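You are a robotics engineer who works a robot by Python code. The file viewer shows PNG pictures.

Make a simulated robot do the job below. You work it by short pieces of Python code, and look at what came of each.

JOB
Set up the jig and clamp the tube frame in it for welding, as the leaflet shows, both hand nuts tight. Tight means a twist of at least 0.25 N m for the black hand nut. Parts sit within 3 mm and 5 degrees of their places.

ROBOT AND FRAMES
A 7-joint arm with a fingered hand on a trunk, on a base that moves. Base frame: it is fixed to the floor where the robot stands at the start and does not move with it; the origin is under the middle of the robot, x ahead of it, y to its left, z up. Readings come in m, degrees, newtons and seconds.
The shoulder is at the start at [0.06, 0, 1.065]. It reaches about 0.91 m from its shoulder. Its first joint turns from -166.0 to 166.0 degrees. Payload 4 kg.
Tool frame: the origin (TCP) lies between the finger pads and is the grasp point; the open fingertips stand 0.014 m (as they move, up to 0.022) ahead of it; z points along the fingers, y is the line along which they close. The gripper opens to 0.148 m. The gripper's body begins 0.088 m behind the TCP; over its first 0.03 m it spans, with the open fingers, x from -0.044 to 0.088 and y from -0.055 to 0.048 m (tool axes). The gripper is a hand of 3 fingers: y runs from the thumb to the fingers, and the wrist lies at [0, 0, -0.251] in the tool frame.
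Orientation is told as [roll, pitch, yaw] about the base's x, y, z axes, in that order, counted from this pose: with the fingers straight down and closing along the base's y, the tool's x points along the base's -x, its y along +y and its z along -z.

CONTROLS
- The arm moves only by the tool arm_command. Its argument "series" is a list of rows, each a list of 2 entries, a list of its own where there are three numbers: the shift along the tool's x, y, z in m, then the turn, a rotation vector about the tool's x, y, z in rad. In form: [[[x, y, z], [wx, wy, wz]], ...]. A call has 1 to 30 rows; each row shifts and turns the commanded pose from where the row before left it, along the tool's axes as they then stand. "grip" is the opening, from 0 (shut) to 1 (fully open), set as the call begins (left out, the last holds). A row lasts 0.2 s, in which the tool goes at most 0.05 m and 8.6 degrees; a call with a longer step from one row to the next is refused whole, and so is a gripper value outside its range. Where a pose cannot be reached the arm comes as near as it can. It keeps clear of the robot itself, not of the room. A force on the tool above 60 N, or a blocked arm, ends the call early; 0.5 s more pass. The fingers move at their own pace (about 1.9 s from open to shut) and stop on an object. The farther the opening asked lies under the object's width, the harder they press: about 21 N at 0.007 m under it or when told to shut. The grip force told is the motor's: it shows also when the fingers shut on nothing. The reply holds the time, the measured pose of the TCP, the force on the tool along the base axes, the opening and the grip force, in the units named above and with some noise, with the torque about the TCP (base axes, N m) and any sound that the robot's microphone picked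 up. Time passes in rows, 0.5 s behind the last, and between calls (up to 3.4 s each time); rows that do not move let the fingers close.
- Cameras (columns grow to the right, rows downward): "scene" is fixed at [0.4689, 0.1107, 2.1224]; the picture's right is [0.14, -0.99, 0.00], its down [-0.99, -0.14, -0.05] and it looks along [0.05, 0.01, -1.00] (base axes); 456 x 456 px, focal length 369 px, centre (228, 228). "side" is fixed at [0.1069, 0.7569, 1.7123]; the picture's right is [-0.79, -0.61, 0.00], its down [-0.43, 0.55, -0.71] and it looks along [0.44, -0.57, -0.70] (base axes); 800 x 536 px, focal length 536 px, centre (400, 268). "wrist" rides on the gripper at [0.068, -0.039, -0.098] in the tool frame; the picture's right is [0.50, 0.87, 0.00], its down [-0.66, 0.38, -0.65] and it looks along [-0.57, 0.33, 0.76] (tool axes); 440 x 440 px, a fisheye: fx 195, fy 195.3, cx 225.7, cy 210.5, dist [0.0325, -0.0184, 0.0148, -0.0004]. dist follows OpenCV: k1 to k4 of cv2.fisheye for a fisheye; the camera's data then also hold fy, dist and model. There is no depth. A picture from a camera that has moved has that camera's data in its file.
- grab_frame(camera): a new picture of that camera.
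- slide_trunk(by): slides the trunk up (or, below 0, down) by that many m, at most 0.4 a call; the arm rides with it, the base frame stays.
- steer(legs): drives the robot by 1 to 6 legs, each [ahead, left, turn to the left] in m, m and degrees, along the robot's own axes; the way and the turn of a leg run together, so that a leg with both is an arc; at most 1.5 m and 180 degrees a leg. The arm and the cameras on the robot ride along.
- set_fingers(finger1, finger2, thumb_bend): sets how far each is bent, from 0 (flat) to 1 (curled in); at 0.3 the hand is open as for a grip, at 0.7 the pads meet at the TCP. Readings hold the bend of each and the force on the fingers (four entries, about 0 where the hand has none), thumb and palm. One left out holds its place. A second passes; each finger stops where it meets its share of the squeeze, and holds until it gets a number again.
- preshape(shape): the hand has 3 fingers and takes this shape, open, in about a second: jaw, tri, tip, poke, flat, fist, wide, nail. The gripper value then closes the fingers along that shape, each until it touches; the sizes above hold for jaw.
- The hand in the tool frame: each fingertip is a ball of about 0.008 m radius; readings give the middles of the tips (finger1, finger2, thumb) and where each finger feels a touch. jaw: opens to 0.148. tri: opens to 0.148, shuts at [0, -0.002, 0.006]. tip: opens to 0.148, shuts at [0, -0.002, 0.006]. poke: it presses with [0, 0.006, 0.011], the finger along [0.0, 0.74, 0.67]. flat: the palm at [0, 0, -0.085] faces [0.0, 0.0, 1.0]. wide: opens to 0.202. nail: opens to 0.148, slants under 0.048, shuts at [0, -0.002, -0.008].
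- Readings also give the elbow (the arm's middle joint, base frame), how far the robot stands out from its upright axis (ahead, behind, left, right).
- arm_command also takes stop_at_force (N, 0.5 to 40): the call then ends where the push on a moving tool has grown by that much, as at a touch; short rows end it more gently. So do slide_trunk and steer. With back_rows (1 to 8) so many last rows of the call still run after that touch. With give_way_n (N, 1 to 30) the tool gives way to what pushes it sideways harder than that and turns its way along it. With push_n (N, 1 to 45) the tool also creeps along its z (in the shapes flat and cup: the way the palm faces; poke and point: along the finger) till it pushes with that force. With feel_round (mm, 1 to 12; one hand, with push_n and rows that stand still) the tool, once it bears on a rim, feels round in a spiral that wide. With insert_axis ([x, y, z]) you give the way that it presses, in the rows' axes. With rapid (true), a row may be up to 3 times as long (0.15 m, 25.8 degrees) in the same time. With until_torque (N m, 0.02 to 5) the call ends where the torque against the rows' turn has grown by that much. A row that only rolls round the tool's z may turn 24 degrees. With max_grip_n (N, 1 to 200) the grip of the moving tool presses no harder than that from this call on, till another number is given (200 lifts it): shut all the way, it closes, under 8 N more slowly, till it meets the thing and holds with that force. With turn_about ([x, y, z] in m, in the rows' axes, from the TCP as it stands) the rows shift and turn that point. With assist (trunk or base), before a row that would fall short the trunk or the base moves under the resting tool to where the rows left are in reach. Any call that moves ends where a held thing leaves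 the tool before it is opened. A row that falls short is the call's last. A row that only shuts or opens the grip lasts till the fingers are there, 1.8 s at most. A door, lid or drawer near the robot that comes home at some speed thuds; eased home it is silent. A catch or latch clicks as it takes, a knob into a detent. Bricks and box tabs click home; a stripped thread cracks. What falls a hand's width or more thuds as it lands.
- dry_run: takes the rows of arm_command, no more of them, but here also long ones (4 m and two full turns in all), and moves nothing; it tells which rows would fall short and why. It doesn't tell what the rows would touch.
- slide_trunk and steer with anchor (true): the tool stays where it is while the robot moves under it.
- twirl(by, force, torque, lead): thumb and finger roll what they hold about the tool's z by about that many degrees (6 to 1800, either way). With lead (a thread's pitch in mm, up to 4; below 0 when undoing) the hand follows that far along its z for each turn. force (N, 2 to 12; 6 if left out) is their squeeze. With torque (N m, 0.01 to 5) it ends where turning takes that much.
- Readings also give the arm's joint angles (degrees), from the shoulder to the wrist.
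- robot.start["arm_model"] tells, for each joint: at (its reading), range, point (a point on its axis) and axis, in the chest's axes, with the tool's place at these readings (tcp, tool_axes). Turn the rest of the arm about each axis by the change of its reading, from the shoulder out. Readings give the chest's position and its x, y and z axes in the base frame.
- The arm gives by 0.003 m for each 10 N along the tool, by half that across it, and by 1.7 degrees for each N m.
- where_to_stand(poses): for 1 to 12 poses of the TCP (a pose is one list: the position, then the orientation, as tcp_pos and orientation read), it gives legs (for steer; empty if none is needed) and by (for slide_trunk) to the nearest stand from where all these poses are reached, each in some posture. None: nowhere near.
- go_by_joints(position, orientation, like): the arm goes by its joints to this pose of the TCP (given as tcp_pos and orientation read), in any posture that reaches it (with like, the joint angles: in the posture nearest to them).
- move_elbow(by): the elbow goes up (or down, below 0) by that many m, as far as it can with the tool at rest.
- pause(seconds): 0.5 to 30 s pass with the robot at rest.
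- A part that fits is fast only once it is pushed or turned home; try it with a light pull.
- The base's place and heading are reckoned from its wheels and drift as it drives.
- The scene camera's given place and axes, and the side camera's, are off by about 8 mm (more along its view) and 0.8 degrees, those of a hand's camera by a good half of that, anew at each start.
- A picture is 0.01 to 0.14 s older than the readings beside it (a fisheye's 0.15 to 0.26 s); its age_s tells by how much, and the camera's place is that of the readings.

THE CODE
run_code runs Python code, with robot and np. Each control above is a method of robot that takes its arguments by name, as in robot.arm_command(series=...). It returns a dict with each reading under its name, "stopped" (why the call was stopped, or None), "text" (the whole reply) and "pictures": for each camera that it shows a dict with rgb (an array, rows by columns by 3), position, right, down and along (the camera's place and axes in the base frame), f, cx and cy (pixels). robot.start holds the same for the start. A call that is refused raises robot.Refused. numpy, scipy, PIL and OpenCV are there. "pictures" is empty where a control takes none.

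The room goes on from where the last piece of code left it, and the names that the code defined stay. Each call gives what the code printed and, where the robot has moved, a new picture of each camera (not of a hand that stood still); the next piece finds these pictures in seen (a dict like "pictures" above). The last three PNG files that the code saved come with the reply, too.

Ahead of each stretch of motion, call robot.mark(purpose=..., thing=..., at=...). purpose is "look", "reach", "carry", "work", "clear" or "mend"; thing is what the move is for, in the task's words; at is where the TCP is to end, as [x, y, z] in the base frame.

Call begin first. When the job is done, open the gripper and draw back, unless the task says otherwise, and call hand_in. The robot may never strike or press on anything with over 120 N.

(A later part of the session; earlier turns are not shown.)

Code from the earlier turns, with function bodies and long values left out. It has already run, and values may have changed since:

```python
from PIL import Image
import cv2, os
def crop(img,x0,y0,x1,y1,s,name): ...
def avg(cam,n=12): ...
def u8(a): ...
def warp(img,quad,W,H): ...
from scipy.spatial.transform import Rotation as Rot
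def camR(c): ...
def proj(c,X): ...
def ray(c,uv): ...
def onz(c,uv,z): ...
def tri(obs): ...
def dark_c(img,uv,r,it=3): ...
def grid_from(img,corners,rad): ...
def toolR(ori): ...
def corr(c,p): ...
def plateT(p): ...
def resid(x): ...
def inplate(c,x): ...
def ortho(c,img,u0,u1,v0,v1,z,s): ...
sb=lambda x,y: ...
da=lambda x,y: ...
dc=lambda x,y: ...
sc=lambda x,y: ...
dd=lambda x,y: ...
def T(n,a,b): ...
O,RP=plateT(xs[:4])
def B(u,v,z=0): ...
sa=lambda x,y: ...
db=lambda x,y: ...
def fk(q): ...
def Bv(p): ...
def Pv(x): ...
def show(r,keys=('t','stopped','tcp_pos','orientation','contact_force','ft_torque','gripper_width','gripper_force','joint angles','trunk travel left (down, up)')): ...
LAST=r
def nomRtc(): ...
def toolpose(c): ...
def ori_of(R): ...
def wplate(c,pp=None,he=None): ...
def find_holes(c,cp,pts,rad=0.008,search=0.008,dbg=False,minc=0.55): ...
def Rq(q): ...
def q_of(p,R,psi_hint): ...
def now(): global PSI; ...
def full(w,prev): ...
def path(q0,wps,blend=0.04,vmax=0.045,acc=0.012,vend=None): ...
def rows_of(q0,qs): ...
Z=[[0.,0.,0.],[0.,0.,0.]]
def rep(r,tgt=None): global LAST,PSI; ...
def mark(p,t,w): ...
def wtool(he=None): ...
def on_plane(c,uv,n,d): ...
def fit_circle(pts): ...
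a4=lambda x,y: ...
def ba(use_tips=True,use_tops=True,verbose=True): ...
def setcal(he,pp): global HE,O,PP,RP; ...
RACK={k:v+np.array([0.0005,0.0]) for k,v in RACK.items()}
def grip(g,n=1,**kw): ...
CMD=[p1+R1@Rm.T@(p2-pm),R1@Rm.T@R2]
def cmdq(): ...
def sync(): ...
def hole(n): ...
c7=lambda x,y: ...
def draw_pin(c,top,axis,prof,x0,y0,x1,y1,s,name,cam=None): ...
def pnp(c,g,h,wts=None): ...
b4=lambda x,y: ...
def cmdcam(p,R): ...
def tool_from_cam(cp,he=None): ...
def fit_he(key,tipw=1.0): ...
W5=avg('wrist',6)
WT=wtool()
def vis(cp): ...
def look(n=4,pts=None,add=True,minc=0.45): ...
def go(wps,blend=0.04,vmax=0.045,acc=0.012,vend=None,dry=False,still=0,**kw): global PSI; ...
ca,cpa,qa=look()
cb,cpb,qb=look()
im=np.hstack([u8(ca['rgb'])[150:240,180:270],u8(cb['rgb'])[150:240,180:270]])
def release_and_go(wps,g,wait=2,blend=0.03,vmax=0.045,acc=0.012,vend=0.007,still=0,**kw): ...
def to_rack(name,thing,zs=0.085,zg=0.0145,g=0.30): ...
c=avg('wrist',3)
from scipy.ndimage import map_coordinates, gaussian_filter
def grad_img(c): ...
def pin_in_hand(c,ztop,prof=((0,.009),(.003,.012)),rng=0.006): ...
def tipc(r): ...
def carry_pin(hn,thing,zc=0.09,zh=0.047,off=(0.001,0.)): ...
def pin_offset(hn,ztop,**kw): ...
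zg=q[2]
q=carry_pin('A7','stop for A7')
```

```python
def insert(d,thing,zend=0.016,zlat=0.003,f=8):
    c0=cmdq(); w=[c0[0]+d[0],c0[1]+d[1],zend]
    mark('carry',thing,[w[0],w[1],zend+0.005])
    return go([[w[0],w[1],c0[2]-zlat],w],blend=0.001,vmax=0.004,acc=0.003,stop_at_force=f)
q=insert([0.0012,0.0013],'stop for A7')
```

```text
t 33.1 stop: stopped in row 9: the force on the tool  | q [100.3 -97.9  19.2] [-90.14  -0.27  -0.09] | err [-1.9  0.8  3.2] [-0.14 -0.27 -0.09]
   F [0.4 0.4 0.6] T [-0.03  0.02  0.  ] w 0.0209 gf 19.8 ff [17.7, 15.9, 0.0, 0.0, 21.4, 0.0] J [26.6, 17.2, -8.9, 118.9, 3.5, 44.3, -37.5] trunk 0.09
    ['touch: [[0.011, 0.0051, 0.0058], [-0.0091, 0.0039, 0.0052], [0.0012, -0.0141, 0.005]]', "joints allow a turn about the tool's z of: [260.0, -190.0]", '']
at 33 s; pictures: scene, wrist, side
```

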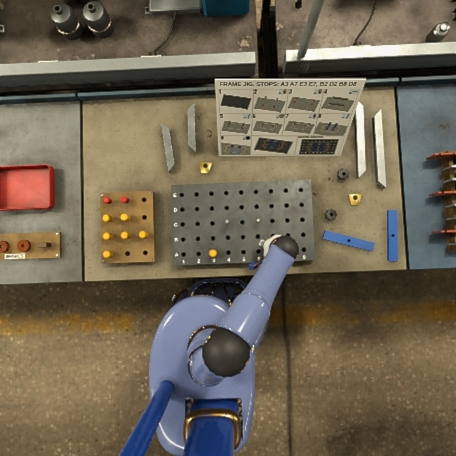

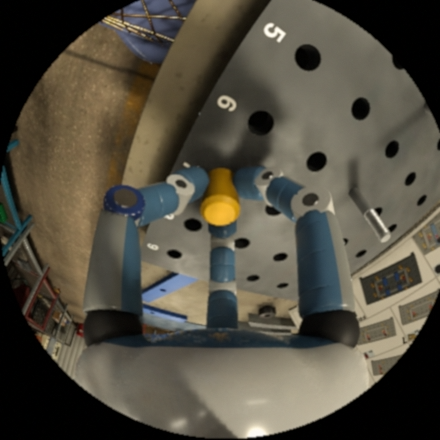

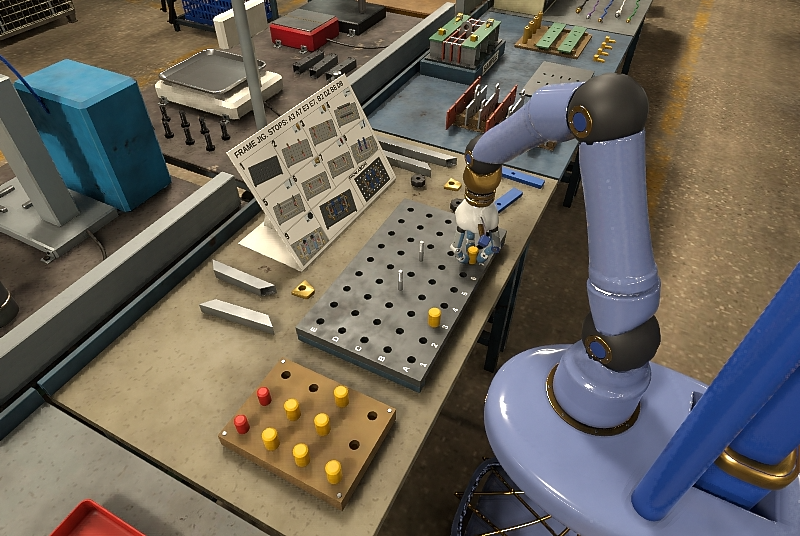

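```python
def fetch(name,hn,zs=0.085,zc=0.09,off=(0.0022,0.0005)):
    q=to_rack(name,'stop for '+hn,zs=zs); z1=q[2]
    assert LAST['stopped'] is None and np.linalg.norm(LAST['contact_force'])<4
    q=grip(0.0,max_grip_n=20); zg=(z1+q[2]+0.014)/3
    assert 0.017<LAST['gripper_width']<0.025
    q=carry_pin(hn,'stop for '+hn,zc=zc,off=off)
    return pin_offset(hn,zg-0.026)
d=fetch('y00','E3')
```

```text
t 38.8 stop: None | q [-449.1  -89.    13.2] [-90.12  -0.18  -0.11] | err [-0.1  0.7 -1.3] [-0.12 -0.18 -0.11]
   F [0.  1.3 0.8] T [0.   0.02 0.03] w 0.045 gf 0.1 ff [0.0, 0.1, 0.0, 0.0, 0.0, 0.0] J [-29.7, 30.0, 20.6, 101.3, -12.9, 51.3, 56.1] trunk 0.09
    ["joints allow a turn about the tool's z of: [170.0, -260.0]"]
t 40.3 stop: None | q [-449.   -88.8   13.5] [-90.11  -0.14  -0.08] 
   F [0.1 0.1 0.6] T [ 0.04 -0.03  0.01] w 0.0216 gf 9.0 ff [0.7, 1.3, 0.1, 0.1, 0.8, 0.0] J [-29.6, 30.0, 20.6, 101.3, -12.9, 51.2, 56.0] trunk 0.09
    ['mean force: [-0.11, 0.03, 0.17]', 'touch: [[0.0115, 0.005, 0.0059], [-0.0075, 0.0037, 0.006], [0.0019, -0.0131, 0.0055]]', "joints allow a turn about the tool's z of: [170.0, -260.0]"]
   tips [[16.7, 10.0, 5.9], [-13.8, 8.1, 5.9], [-0.1, -19.9, 6.0]]
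t 44.0 stop: None | q [-99.2 101.3  47.5] [-90.12  -0.15  -0.04] | err [-1.4  0.8  0.5] [-0.12 -0.15 -0.04]
   F [-1.1 -0.1 -1.7] T [ 0.02 -0.01  0.  ] w 0.0216 gf 20.4 ff [17.2, 15.1, 0.0, 0.0, 19.1, 0.0] J [10.2, 34.4, 12.1, 85.6, -7.9, 61.0, 3.8] trunk 0.09
    ['mean force: [-0.02, 0.09, -2.0]', 'touch: [[0.0117, 0.0058, 0.0051], [-0.008, 0.0038, 0.0057], [0.0009, -0.0131, 0.0059]]', "joints allow a turn about the tool's z of: [210.0, -210.0]"]
  dpos [-0.6 -0.2  0.3] drot [-0.04 -0.14 -0.05] rms 0.17 n 22 pos [-166.7   65.2  145.5]
  vis [-99.5 101.   47.9] [-90.17  -0.19  -0.18] vis-cmd [-1.7  0.5  0.9] vis-read [-0.3 -0.3  0.4]
  in hand [ 2.  -1.2] tips [ 2.2 -1.8] tip [-101.4   99.7   10.3] corr [1.4 0.3]
at 44 s; pictures: scene, wrist, side, a.png
```

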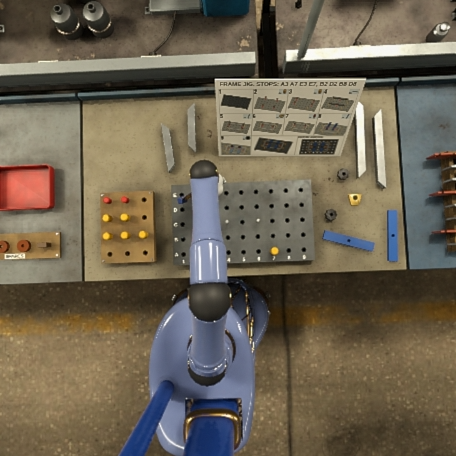

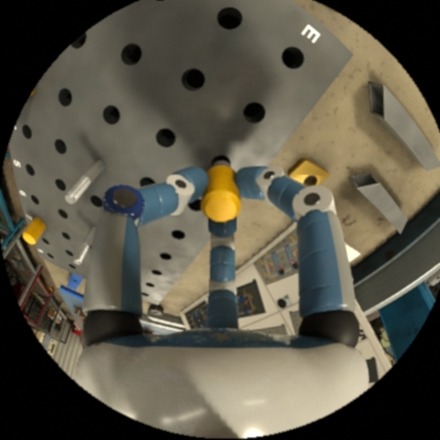

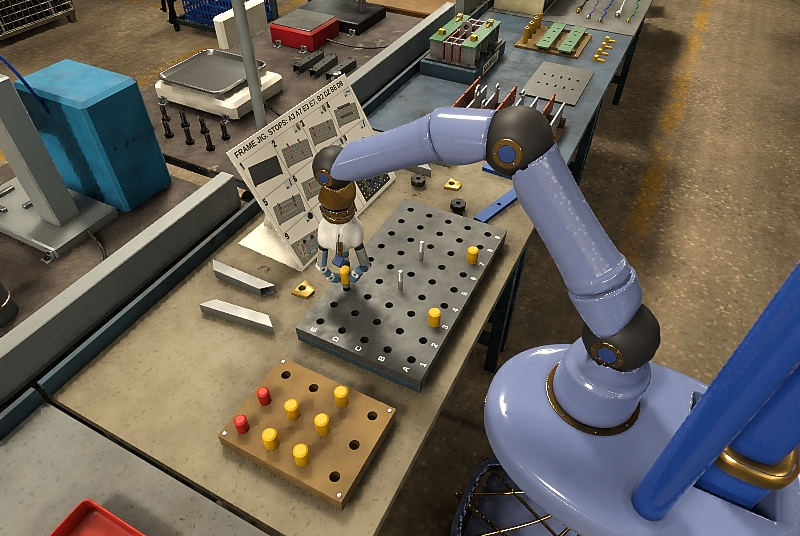

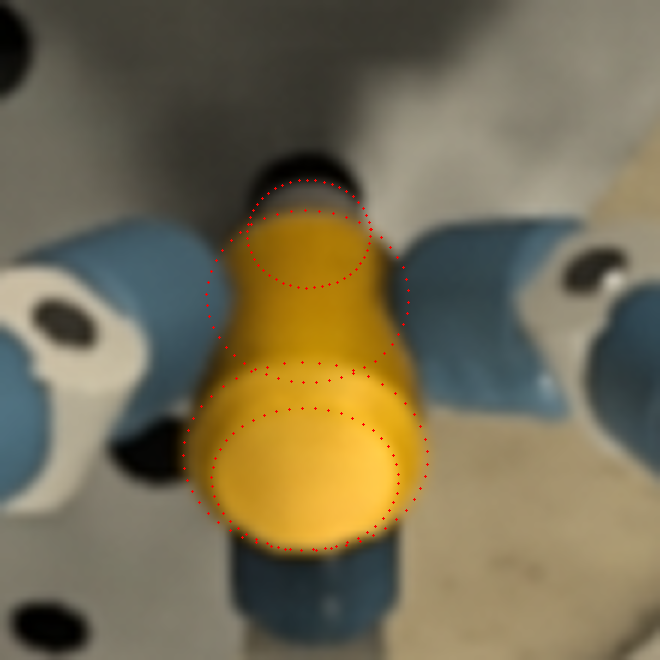

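```python
def fetch(name,hn,zs=0.085,zc=0.09,off=(0.0025,0.0005)):
    q=to_rack(name,'stop for '+hn,zs=zs); z1=q[2]
    assert LAST['stopped'] is None and np.linalg.norm(LAST['contact_force'])<4
    q=grip(0.0,n=3,max_grip_n=20); zg=(z1+q[2]+0.014)/3
    assert 0.017<LAST['gripper_width']<0.025
    q=carry_pin(hn,'stop for '+hn,zc=zc,off=off)
    return pin_offset(hn,zg-0.026)
q=insert([0.001,0.0005],'stop for E3')
assert q[2]<0.0235
d=fetch('y12','E7',zc=0.095)
```

```text
t 46.6 stop: stopped in row 9: the force on the tool  | q [-98.7 101.5  22. ] [-90.05  -0.2   -0.04] | err [-1.9  0.5  6. ] [-0.05 -0.2  -0.04]
   F [ 0.6  0.1 -0.1] T [-0.02  0.03  0.  ] w 0.0223 gf 20.1 ff [18.5, 15.2, 0.0, 0.0, 20.0, 0.1] J [10.0, 36.2, 11.7, 87.4, -8.2, 57.4, 4.0] trunk 0.089
    ['touch: [[0.0112, 0.0066, 0.0052], [-0.0084, 0.004, 0.0055], [0.001, -0.0137, 0.0054]]', "joints allow a turn about the tool's z of: [210.0, -210.0]", '']
t 50.8 stop: None | q [-331.4  -27.8   11.7] [-90.13  -0.22  -0.06] | err [-2.4  1.9 -2.8] [-0.13 -0.22 -0.06]
   F [-0.2  0.5 -0.8] T [-0.01  0.03 -0.05] w 0.0428 gf 0.0 ff [0.0, 0.0, 0.0, 0.1, 0.0, 0.0] J [-15.7, 26.5, 16.6, 106.9, -9.8, 48.2, 37.4] trunk 0.089
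    ["joints allow a turn about the tool's z of: [190.0, -250.0]"]
t 52.5 stop: None | q [-331.3  -27.9   11.8] [-90.11  -0.18  -0.05] 
   F [-0.4  0.6  0.5] T [-0.01  0.    0.  ] w 0.0216 gf 13.5 ff [11.1, 12.3, 0.1, 0.0, 12.6, 0.1] J [-15.7, 26.5, 16.6, 106.9, -9.8, 48.2, 37.4] trunk 0.089
    ['mean force: [-0.06, -0.4, -0.09]', 'touch: [[0.0102, 0.0052, 0.0046], [-0.0095, 0.0045, 0.0052], [0.0005, -0.0141, 0.0055]]', "joints allow a turn about the tool's z of: [190.0, -250.0]"]
   tips [[13.6, 8.4, 4.9], [-13.9, 8.0, 5.1], [0.0, -19.1, 4.9]]
t 56.7 stop: None | q [ 99.3 100.9  45. ] [-90.04  -0.23  -0.04] | err [-3.2  0.4 -2. ] [-0.04 -0.23 -0.04]
   F [-0.5 -1.  -1.2] T [-0.   -0.02  0.  ] w 0.021 gf 20.4 ff [15.4, 17.4, 0.1, 0.1, 19.5, 0.1] J [26.4, 41.5, 6.0, 72.9, -4.5, 65.9, -19.9] trunk 0.089
    ['mean force: [0.49, 0.06, -1.26]', 'touch: [[0.0096, 0.0052, 0.0056], [-0.0105, 0.0055, 0.0047], [0.0005, -0.0145, 0.0052]]', "joints allow a turn about the tool's z of: [220.0, -170.0]"]
  dpos [ 1.7 -1.6  0.3] drot [-0.03 -0.07 -0.17] rms 0.19 n 11 pos [ 34.1  63.4 143.1]
  dpos [ 1.3 -1.4  0.1] drot [-0.06 -0.15 -0.15] rms 0.09 n 10 pos [ 33.8  63.5 142.9]
  vis [101.   99.2  45.3] [-90.19  -0.29  -0.19] vis-cmd [-1.5 -1.3 -1.7] vis-read [ 1.7 -1.7  0.3]
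  in hand [-2.  -0.6] tips [ 1. -2.] tip [103.2  98.4   8.8] corr [-3.2  1.6]
at 57 s; pictures: scene, wrist, side, a.png
```

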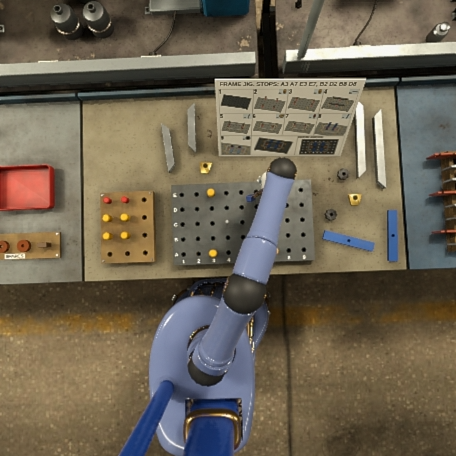

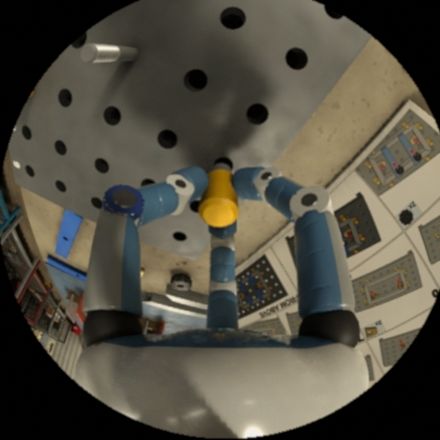

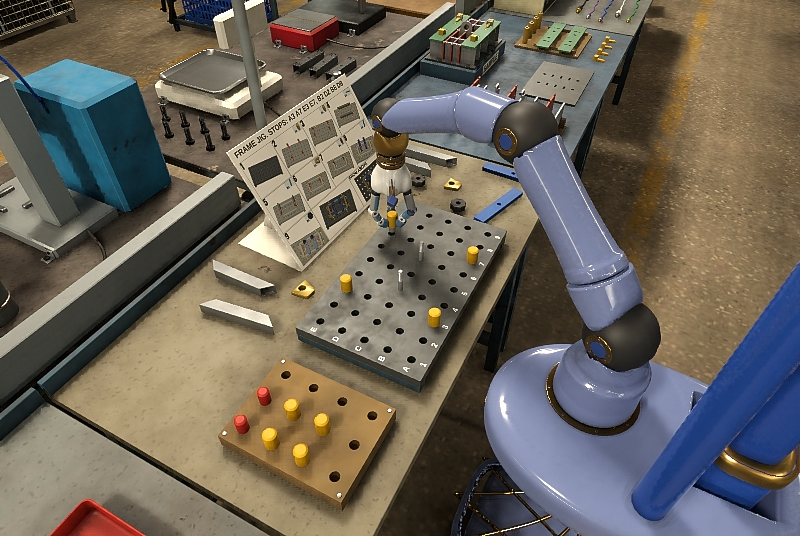

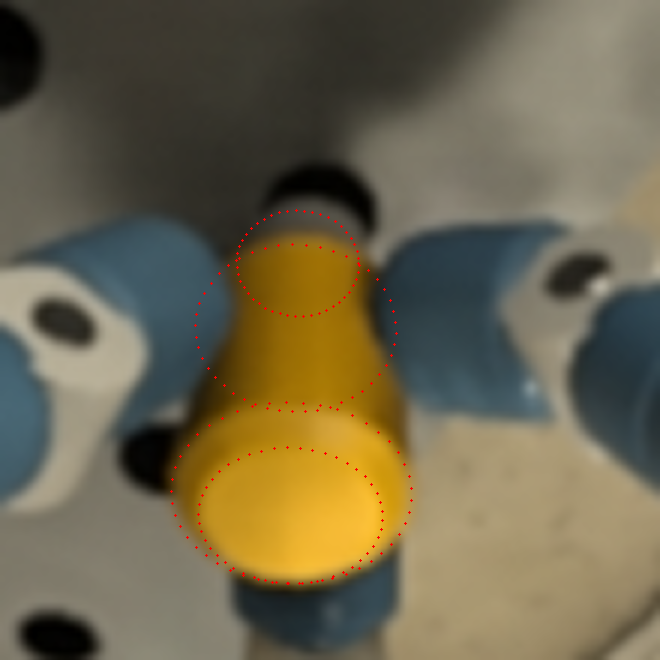

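```python
from scipy.optimize import minimize
def pin_fit(c,ztop,top=((0,.009),(.003,.012)),base=(.033,.012),shank=(.049,.008),name='a.png'):
    g=grad_img(c); xy=pin_in_hand(c,ztop,prof=top)
    t=np.linspace(0,2*np.pi,60,endpoint=False); ta=np.radians(np.linspace(-30-40,-30+40,30))
    def circ(x,d,r_,t):
        a=np.array([x[2],x[3],1.]); a/=np.linalg.norm(a); e1=np.cross([0,1,0],a); e1/=np.linalg.norm(e1); e2=np.cross(a,e1)
        return np.array([x[0],x[1],ztop])+a*d+r_*(np.outer(np.cos(t),e1)+np.outer(np.sin(t),e2))
    def sc_(x):
        s=0
        for (d,r_),tt,wt in [(top[0],t,1),(top[1],t,1),(base,ta,1),(shank,ta,1)]:
            p=proj(WT,circ(x,d,r_,tt))-.5; s+=wt*map_coordinates(g,[p[:,1],p[:,0]],order=1).mean()
        return s
    best=max((sc_([*xy,a,b]),a,b) for a in np.arange(-.12,.12,.006) for b in np.arange(-.12,.12,.006))
    s=minimize(lambda y:-sc_(y*[.001,.001,.02,.02]),np.array([*xy,*best[1:]])/[.001,.001,.02,.02],method='Nelder-Mead'); x=s.x*[.001,.001,.02,.02]
    if name: draw_pin(c,[x[0],x[1],ztop],[x[2],x[3],1],list(top)+[base,shank],170,130,280,240,8,name)
    return x
for cc,z in [(W5,-0.0117)]: print(pin_fit(cc,z,name='b.png'))
c,cp,qv=look(add=False); x=pin_fit(c,0.0125-0.026); print(x)
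pt,Rt=tool_from_cam(cp); tip=pt+Rt@np.array([x[0]+x[2]*.05,x[1]+x[3]*.05,0.0125-0.026+.05]); print(tip*1000)
LF=[np.array(v)/1000 for v in [(-66.2,387.1,227.5),(354.4,368.3,227.2),(346.9,218.4,-33.3),(-73.1,237.8,-34.3)]]
def leaf(c,cp,a0=0,a1=1,b0=0,b1=1,W=1400):
    H=int(W*(b1-b0)*0.3/((a1-a0)*0.42)); aa,bb=np.meshgrid(np.linspace(a0,a1,W),np.linspace(b0,b1,H)); aa=aa.ravel()[:,None];bb=bb.ravel()[:,None]
    X_=(1-bb)*((1-aa)*LF[0]+aa*LF[1])+bb*((1-aa)*LF[3]+aa*LF[2]); p=proj(cp,X_)-.5
    return u8(cv2.remap(c['rgb'].astype(np.float32),p[:,0].reshape(H,W).astype(np.float32),p[:,1].reshape(H,W).astype(np.float32),cv2.INTER_CUBIC))
Image.fromarray(leaf(c,cp,0,1,0.3,1,1500)).save('c.png')
```

```text
[ 0.0014  0.0015 -0.0206 -0.0216]
  dpos [ 1.7 -1.6  0.3] drot [-0.03 -0.07 -0.17] rms 0.19 n 11 pos [ 34.1  63.4 143.1]
  dpos [ 1.3 -1.4  0.1] drot [-0.06 -0.16 -0.15] rms 0.09 n 10 pos [ 33.8  63.5 142.9]
  vis [101.   99.2  45.3] [-90.19  -0.29  -0.2 ] vis-cmd [-1.5 -1.3 -1.7] vis-read [ 1.7 -1.7  0.3]
[-0.0021 -0.0006  0.0571  0.0177]
[100.3837  99.2342   8.7782]
at 57 s; pictures: b.png, a.png, c.png
```

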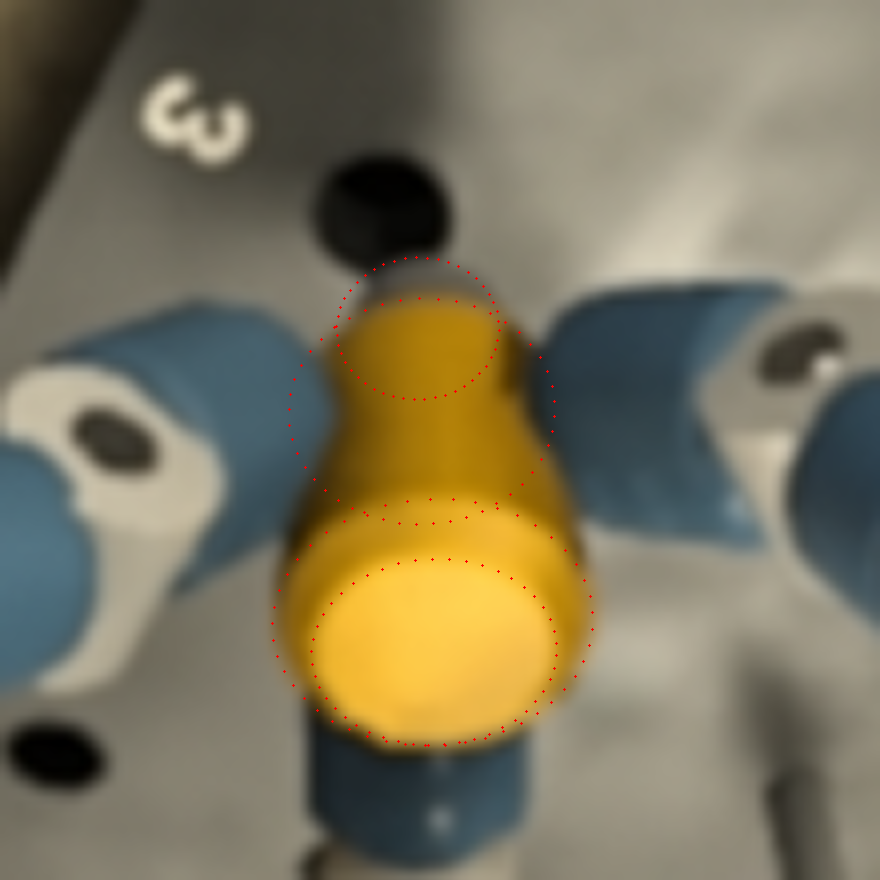

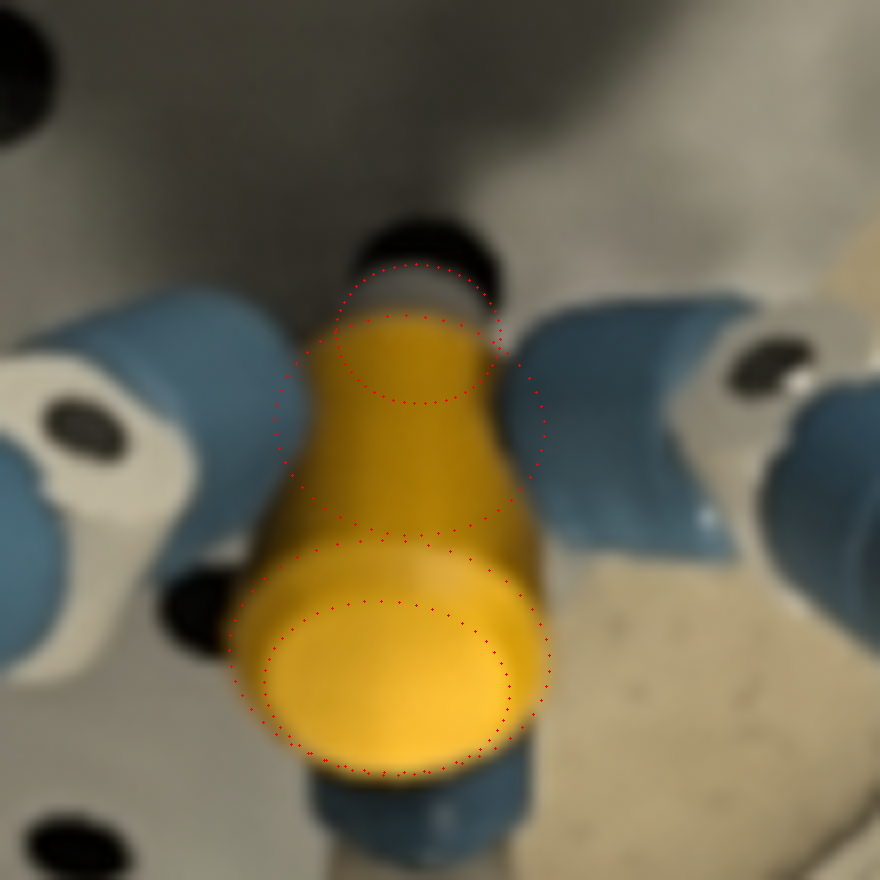

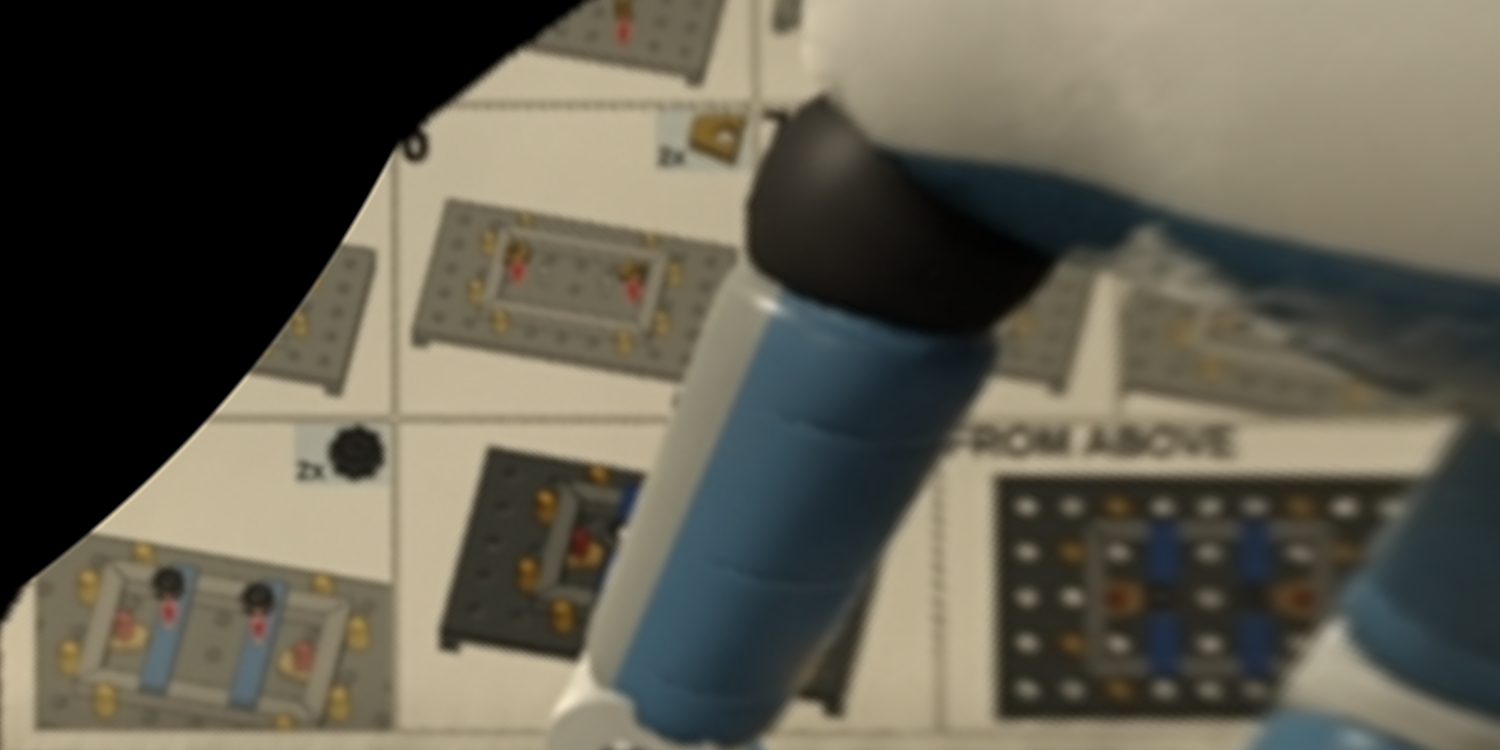

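```python
def pin_offset(hn,ztop,L=0.05,**kw):
    c,cp,qv=look(); x=pin_fit(c,ztop,**kw); pt,Rt=tool_from_cam(cp); tip=pt+Rt@np.array([x[0]+x[2]*L,x[1]+x[3]*L,ztop+L]); top_=pt+Rt@np.array([x[0],x[1],ztop])
    d=hole(hn)-(0.85*tip[:2]+0.15*top_[:2]); print('  in hand',np.round(x[:2]*1000,1),'tilt',np.round(np.degrees(x[2:]),1),'tips',np.round(tipc(LAST)*1000,1),'tip',np.round(tip*1000,1),'corr',np.round(d*1000,1))
    return d
q=insert([-0.0008,0.0009],'stop for E7',zend=0.015)
assert q[2]<0.0235
d=fetch('y11','B2',zs=0.09)
```

```text
t 59.2 stop: stopped in row 9: the force on the tool  | q [ 98.9 101.9  20.2] [-90.21  -0.13  -0.11] | err [-2.8  0.5  5.2] [-0.21 -0.13 -0.11]
   F [ 0.6 -0.8  2.1] T [-0.02 -0.03  0.  ] w 0.0214 gf 19.9 ff [16.3, 18.8, 0.1, 0.2, 22.8, 0.0] J [26.1, 43.4, 5.8, 74.3, -4.7, 62.7, -19.6] trunk 0.089
    ['touch: [[0.0102, 0.0046, 0.0048], [-0.0099, 0.0043, 0.0049], [-0.0005, -0.0142, 0.0044]]', "joints allow a turn about the tool's z of: [220.0, -180.0]", '']
t 64.6 stop: None | q [-393.2  -28.1   13.6] [-90.1   -0.1   -0.04] | err [-4.2  1.6 -0.9] [-0.1  -0.1  -0.04]
   F [-1.7 -0.2  0. ] T [0.02 0.03 0.06] w 0.0468 gf 0.0 ff [0.0, 0.0, 0.0, 0.1, 0.0, 0.0] J [-23.8, 31.0, 15.3, 98.9, -10.0, 51.6, 43.5] trunk 0.089
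    ["joints allow a turn about the tool's z of: [180.0, -250.0]"]
t 66.6 stop: None | q [-393.   -28.1   13.4] [-90.09  -0.08  -0.02] 
   F [-0.3  0.8 -0.7] T [ 0.06 -0.01  0.02] w 0.0246 gf 14.2 ff [9.7, 9.8, 0.0, 0.0, 10.5, 0.1] J [-23.8, 31.0, 15.4, 98.9, -10.0, 51.6, 43.5] trunk 0.089
    ['mean force: [-0.02, 0.07, 0.11]', 'touch: [[0.0067, 0.0027, 0.0045], [-0.0103, 0.0041, 0.0055], [-0.0009, -0.0164, 0.0053]]', "joints allow a turn about the tool's z of: [180.0, -250.0]"]
   tips [[10.1, 6.6, 3.7], [-13.4, 7.7, 5.0], [0.3, -21.5, 5.8]]
t 69.7 stop: None | q [-148.2  -50.5   46.5] [-90.1   -0.15  -0.1 ] | err [-0.7 -1.  -0.5] [-0.1  -0.15 -0.1 ]
   F [ 1.   0.4 -0.8] T [ 0.02  0.01 -0.02] w 0.0247 gf 20.1 ff [14.2, 16.4, 0.1, 0.0, 17.5, 0.0] J [1.6, 11.9, 7.3, 120.7, -2.1, 47.7, 7.1] trunk 0.089
    ['mean force: [-0.06, 0.34, -2.05]', 'touch: [[0.007, 0.0028, 0.0038], [-0.0102, 0.0049, 0.0051], [-0.0015, -0.0151, 0.0037]]', "joints allow a turn about the tool's z of: [170.0, -240.0]"]
  dpos [-1.1  1.2  0.3] drot [-0.11 -0.12  0.  ] rms 0.12 n 17 pos [-216.3  -85.2  144.5]
  vis [-149.1  -49.5   46.9] [-90.1   -0.26  -0.22] vis-cmd [-1.6  0.  -0.1] vis-read [-0.9  1.   0.3]
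  in hand [-5.4 -3.1] tilt [4.7 2. ] tips [-2.3 -4.7] tip [-147.6  -51.     9.2] corr [-3.   1.2]
at 70 s; pictures: scene, wrist, side, a.png
```

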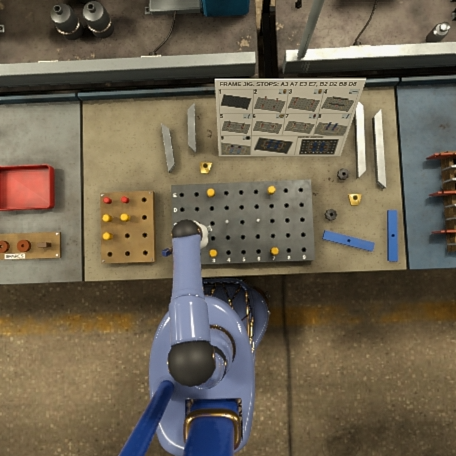

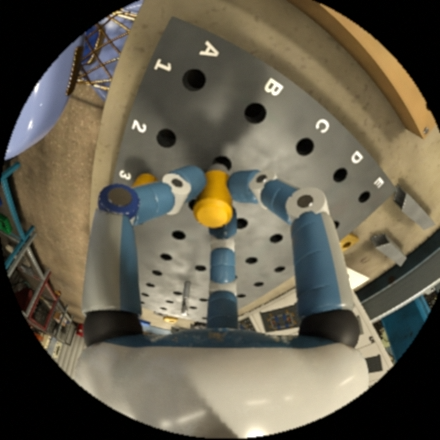

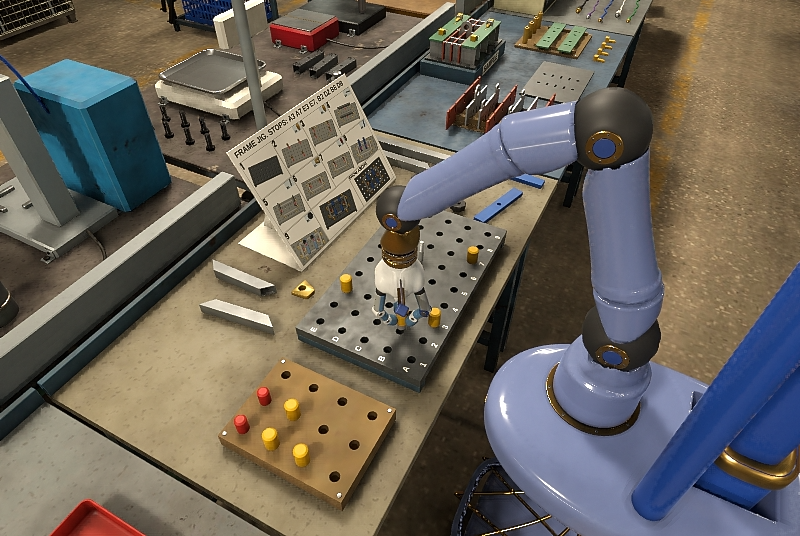

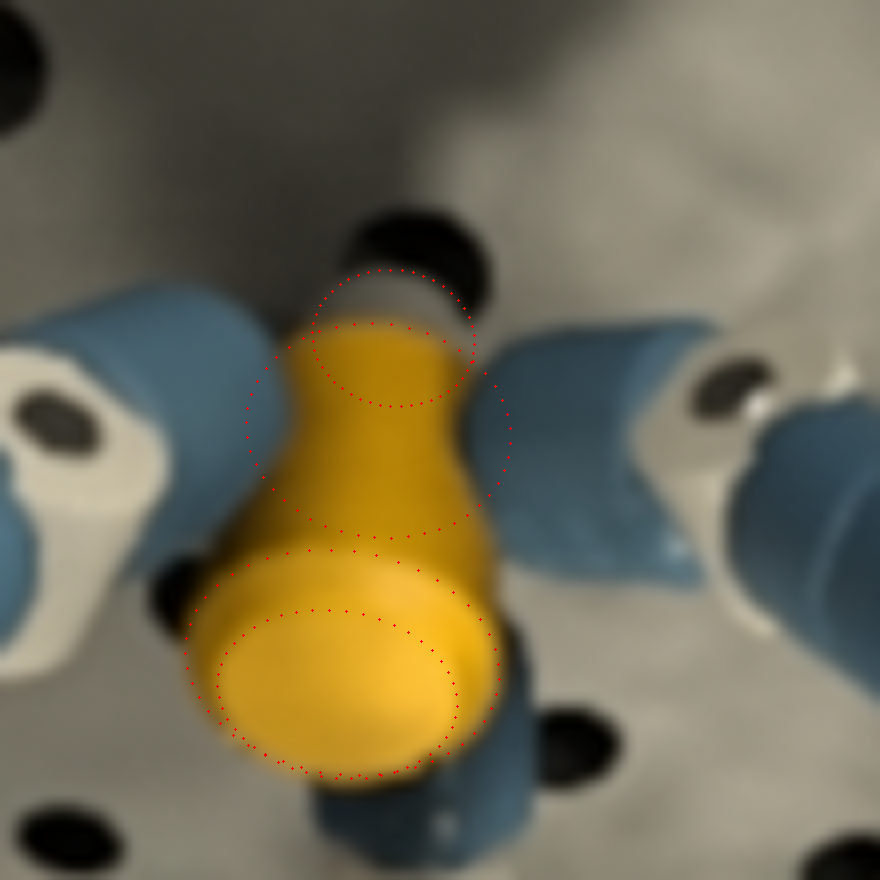

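```python
def delta_cmd(Rd,p_from,p_to):
    "command after turning the held thing by Rd about p_from and shifting that point to p_to (plate frame)"
    c0=cmdq(); p=np.array(p_to)+Rd@(c0[:3]-np.array(p_from)); R=Rd@Rq(c0); return q_of(Bv(p),RP@R,c0[3])
def pin_plan(hn,ztop,L=0.05,gain=0.8,**kw):
    c,cp,qv=look(); x=pin_fit(c,ztop,**kw); pt,Rt=tool_from_cam(cp); tip=pt+Rt@np.array([x[0]+x[2]*L,x[1]+x[3]*L,ztop+L])
    a=Rt@np.array([x[2],x[3],1]); a/=np.linalg.norm(a); rv=np.cross(a,[0,0,-1.])*gain
    if np.linalg.norm(rv)<np.radians(1.2): rv*=0
    w=delta_cmd(Rot.from_rotvec(rv).as_matrix(),tip,[*hole(hn),min(tip[2]-0.002,0.005)])
    print('  in hand',np.round(x[:2]*1000,1),'tilt',np.round(np.degrees(x[2:]),1),'tips',np.round(tipc(LAST)*1000,1),'tip',np.round(tip*1000,1),'-> move',np.round((w-cmdq())[:3]*1000,1),np.round(w[3:],1))
    return w
def insert2(w,thing,zend=0.015,f=8):
    mark('carry',thing,[w[0],w[1],zend+0.006])
    return go([w,[None,None,zend]],blend=0.001,vmax=0.005,acc=0.004,stop_at_force=f)
w=pin_plan('B2',0.0137-0.026)
q=insert2(w,'stop for B2')
```

```text
dpos [-1.1  1.2  0.3] drot [-0.11 -0.12  0.  ] rms 0.12 n 17 pos [-216.3  -85.2  144.5]
  vis [-149.1  -49.5   46.9] [-90.1   -0.26  -0.22] vis-cmd [-1.6  0.  -0.1] vis-read [-0.9  1.   0.3]
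  in hand [-5.4 -3.1] tilt [4.7 2. ] tips [-2.3 -4.7] tip [-147.6  -51.     9.2] -> move [-4.7  1.9 -4.3] [-90.   -1.4  -3.6]
t 72.6 stop: stopped in row 11: the force on the tool | q [-154.5  -46.6   19.5] [-90.08  -1.27  -3.33] | err [-2.3  1.1  4.5] [-0.08  0.14  0.22]
   F [1.5 0.  0.3] T [-0.01  0.   -0.01] w 0.0247 gf 20.3 ff [14.4, 17.8, 0.0, 0.0, 19.7, 0.0] J [-1.9, 16.2, 6.8, 120.6, -7.3, 45.3, 13.8] trunk 0.089
    ['touch: [[0.007, 0.0022, 0.004], [-0.01, 0.0029, 0.0057], [-0.0007, -0.0165, 0.0056]]', "joints allow a turn about the tool's z of: [220.0, -240.0]", '']
at 73 s; pictures: scene, wrist, side, a.png
```

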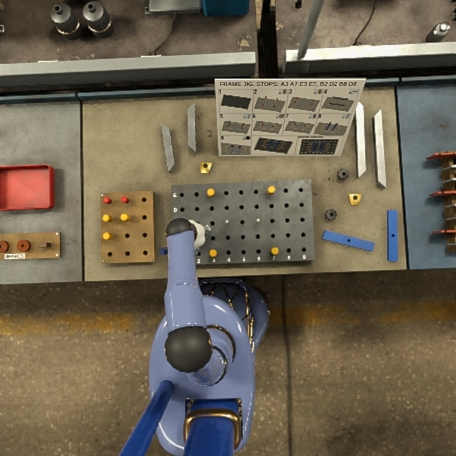

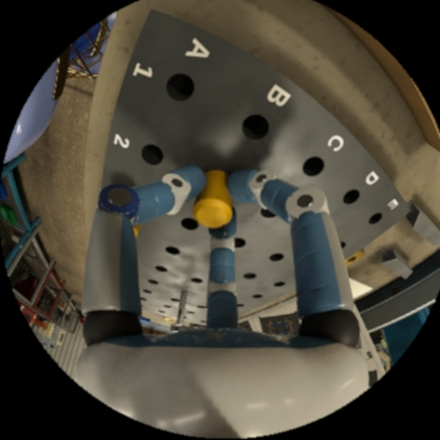

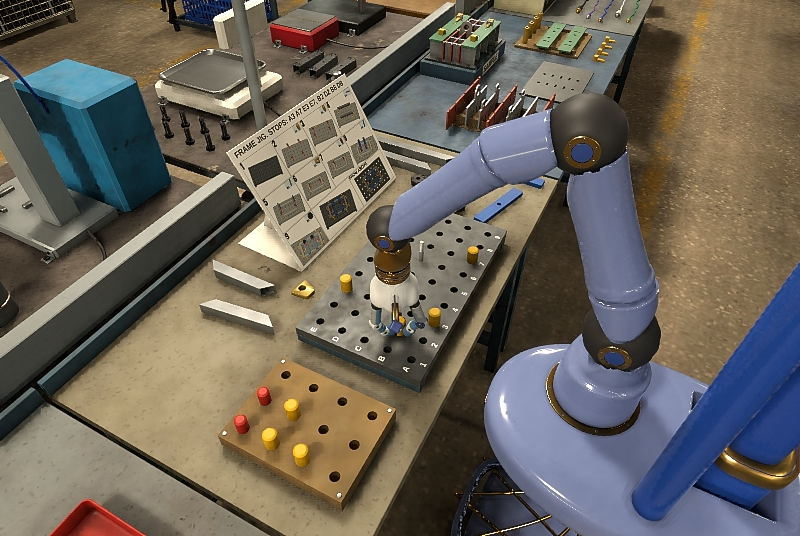

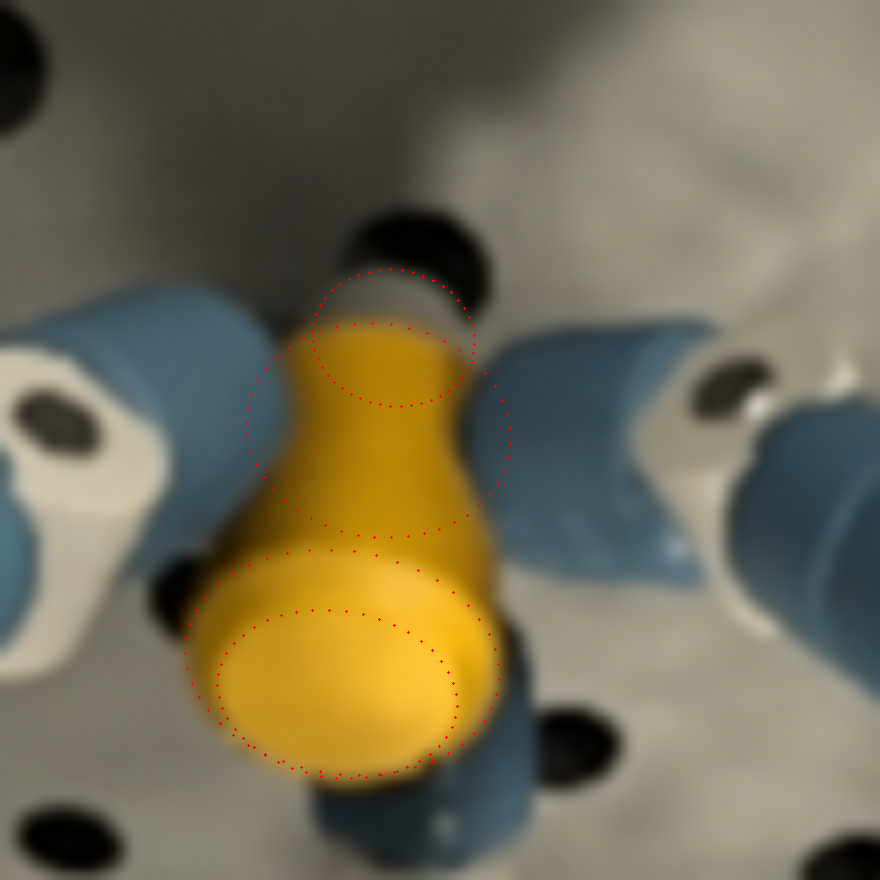

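```python
def to_rack(name,thing,zs=0.085,zg=0.0145,g=0.30,off=(0.0015,-0.0015)):
    w=[RACK[name][0]+off[0],RACK[name][1]+off[1],zg,-90,0,0]
    mark('reach',thing,w)
    return release_and_go([[None,None,zs],[w[0],w[1],zs,-90,0,0],w],g,blend=[0.03,0.03],still=1)
def fetch(name,hn,zs=0.085,zc=0.09,off=(0.0018,0.0003)):
    q=to_rack(name,'stop for '+hn,zs=zs); z1=q[2]
    assert LAST['stopped'] is None and np.linalg.norm(LAST['contact_force'])<4
    q=grip(0.0,n=3,max_grip_n=20); zg=(z1+q[2]+0.014)/3
    assert 0.017<LAST['gripper_width']<0.027
    q=carry_pin(hn,'stop for '+hn,zc=zc,off=off)
    return pin_plan(hn,zg-0.026)
w=fetch('y10','D2',zs=0.07,zc=0.085)
```

```text
t 76.9 stop: None | q [-448.   -30.5   13.7] [-90.03  -0.13  -0.05] | err [-0.5  0.7 -0.8] [-0.03 -0.13 -0.05]
   F [ 0.2 -0.2  0. ] T [0.02 0.01 0.02] w 0.0442 gf 0.1 ff [0.0, 0.0, 0.0, 0.1, 0.0, 0.1] J [-30.6, 35.8, 14.4, 90.2, -10.1, 55.4, 48.2] trunk 0.089
    ["joints allow a turn about the tool's z of: [170.0, -250.0]"]
t 78.8 stop: None | q [-447.8  -30.7   13.6] [-90.02  -0.17  -0.04] 
   F [0.3 0.1 0.1] T [-0.05  0.01  0.  ] w 0.0203 gf 15.0 ff [12.6, 11.4, 0.0, 0.1, 13.4, 0.0] J [-30.5, 35.8, 14.4, 90.3, -10.1, 55.4, 48.1] trunk 0.089
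    ['mean force: [-0.3, -0.15, 0.37]', 'touch: [[0.0134, 0.0067, 0.0053], [-0.0056, 0.0052, 0.0052], [0.0015, -0.0123, 0.0047]]', "joints allow a turn about the tool's z of: [170.0, -250.0]"]
   tips [[16.6, 10.2, 5.2], [-11.2, 6.2, 4.8], [-0.2, -17.0, 5.2]]
t 82.2 stop: None | q [-151.6   50.6   48.2] [-90.02  -0.04   0.05] | err [-3.4  0.3  1.2] [-0.02 -0.04  0.05]
   F [ 0.5 -0.6 -1.2] T [-0.02 -0.03  0.05] w 0.0194 gf 20.2 ff [19.5, 15.6, 0.1, 0.0, 16.6, 0.1] J [1.6, 26.3, 7.5, 98.8, -4.1, 55.3, 7.4] trunk 0.089
    ['mean force: [-0.13, -0.08, -1.71]', 'touch: [[0.0126, 0.0071, 0.0049], [-0.0062, 0.005, 0.005], [0.001, -0.0115, 0.0053]]', "joints allow a turn about the tool's z of: [210.0, -220.0]"]
  dpos [ 1.  -0.2 -0.5] drot [-0.09 -0.2  -0.01] rms 0.25 n 19 pos [-217.3   14.1  145.5]
  dpos [ 1.  -0.2 -0.5] drot [-0.09 -0.2  -0.02] rms 0.16 n 18 pos [-217.3   14.1  145.5]
  vis [-150.3   50.2   47.9] [-90.04  -0.12  -0.15] vis-cmd [-2.1 -0.1  0.9] vis-read [ 1.3 -0.4 -0.3]
  in hand [3.2 0.6] tilt [-0.9 -0.4] tips [ 3.9 -0. ] tip [-152.6   50.3   10.1] -> move [ 2.6 -0.3 -5.1] [-90.   0.   0.]
at 82 s; pictures: scene, wrist, side, a.png
```

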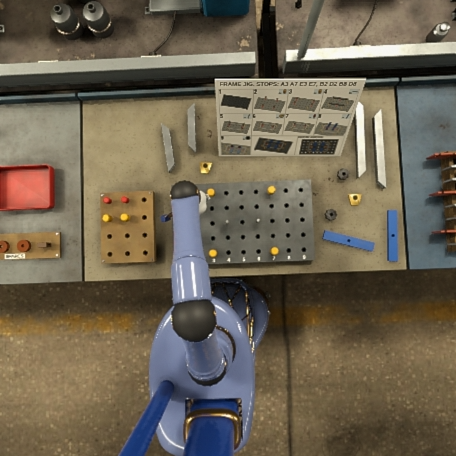

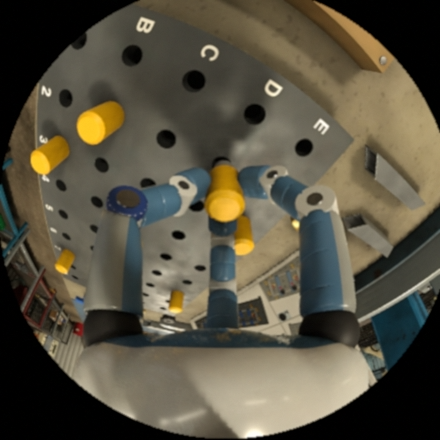

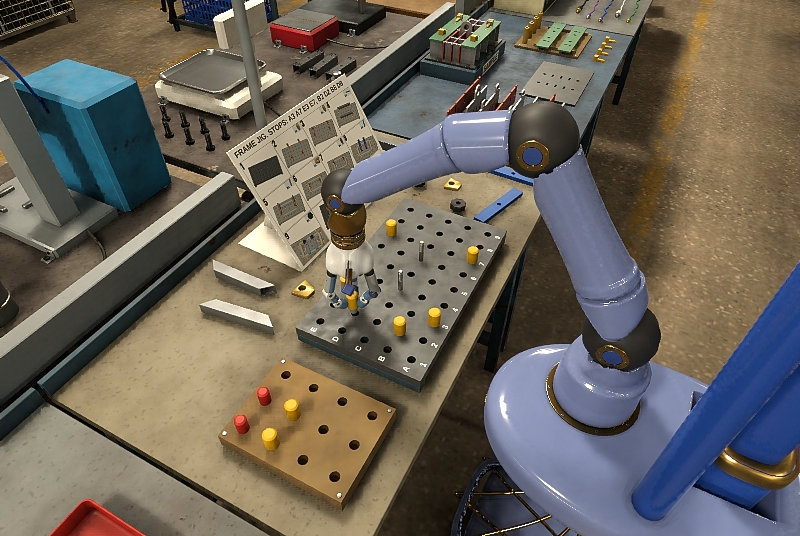

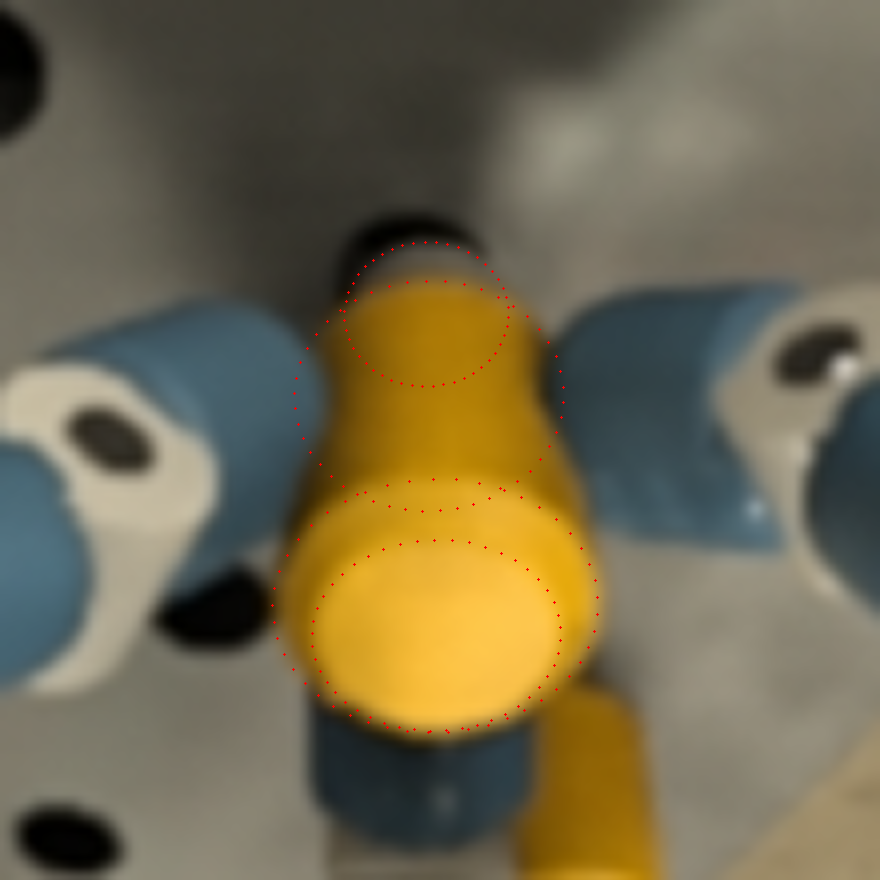

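```python
q=insert2(w,'stop for D2')
assert q[2]<0.0235
to_rack.__defaults__=(0.085,0.0145,0.30,(0.0003,-0.0012))
w=fetch('y21','B8',zs=0.07,zc=0.11)
```

```text
t 84.3 stop: stopped in row 7: the force on the tool  | q [-147.    50.7   20.8] [-89.99  -0.13  -0.04] | err [-1.4  0.8  5.8] [ 0.01 -0.13 -0.04]
   F [ 0.4 -0.1  2.2] T [-0.01  0.06 -0.03] w 0.0201 gf 19.8 ff [22.1, 16.0, 0.1, 0.0, 18.6, 0.0] J [1.8, 28.4, 7.1, 100.6, -4.3, 51.4, 7.2] trunk 0.089
    ['touch: [[0.0136, 0.0083, 0.0047], [-0.0065, 0.0065, 0.0054], [0.0015, -0.0106, 0.0049]]', "joints allow a turn about the tool's z of: [210.0, -220.0]", '']
t 88.8 stop: None | q [-391.3   29.3   13.7] [-89.92  -0.12  -0.01] | err [-2.6  0.2 -0.8] [ 0.08 -0.12 -0.01]
   F [-0.3  0.7  0.6] T [-0.01  0.01 -0.01] w 0.0457 gf 0.0 ff [0.0, 0.1, 0.1, 0.1, 0.0, 0.0] J [-24.4, 37.5, 10.5, 86.5, -7.6, 56.9, 37.0] trunk 0.089
    ["joints allow a turn about the tool's z of: [180.0, -240.0]"]
t 90.7 stop: None | q [-391.2   29.3   13.4] [-89.91  -0.12  -0.01] 
   F [0.1 0.2 0.3] T [-0.03  0.02  0.  ] w 0.0219 gf 14.5 ff [11.7, 11.4, 0.0, 0.0, 12.0, 0.1] J [-24.4, 37.5, 10.5, 86.5, -7.6, 56.8, 37.0] trunk 0.089
    ['mean force: [0.06, 0.15, 0.02]', 'touch: [[0.0115, 0.005, 0.0058], [-0.0088, 0.0048, 0.0051], [0.0006, -0.0132, 0.0043]]', "joints allow a turn about the tool's z of: [180.0, -240.0]"]
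   tips [[15.4, 9.4, 5.1], [-12.5, 8.4, 5.1], [-0.7, -17.7, 4.6]]
t 95.4 stop: None | q [149.7 -49.3  47.7] [-89.96  -0.13  -0.04] | err [-2.1  0.4  0.7] [ 0.04 -0.13 -0.04]
   F [-0.4  0.3 -1.7] T [ 0.03 -0.01 -0.02] w 0.0218 gf 19.9 ff [18.6, 14.7, 0.0, 0.0, 19.3, 0.0] J [29.4, 24.4, -8.5, 102.0, 4.2, 54.0, -39.6] trunk 0.089
    ['mean force: [-0.37, -0.32, -1.37]', 'touch: [[0.0122, 0.0056, 0.0056], [-0.0082, 0.0052, 0.0048], [0.0016, -0.0124, 0.0062]]', "joints allow a turn about the tool's z of: [260.0, -180.0]"]
  dpos [ 0.1  0.  -0.2] drot [-0.29 -0.18 -0.1 ] rms 0.08 n 9 pos [ 83.  -85.4 145.2]
  vis [150.2 -49.9  47.5] [-90.06  -0.43  -0.22] vis-cmd [-1.6 -0.2  0.5] vis-read [ 0.5 -0.6 -0.1]
  in hand [ 1.1 -0.6] tilt [0.3 0.6] tips [ 2.  -1.5] tip [149.  -50.3   9.9] -> move [ 1.   0.3 -4.9] [-90.   0.   0.]
at 95 s; pictures: scene, wrist, side, a.png
```

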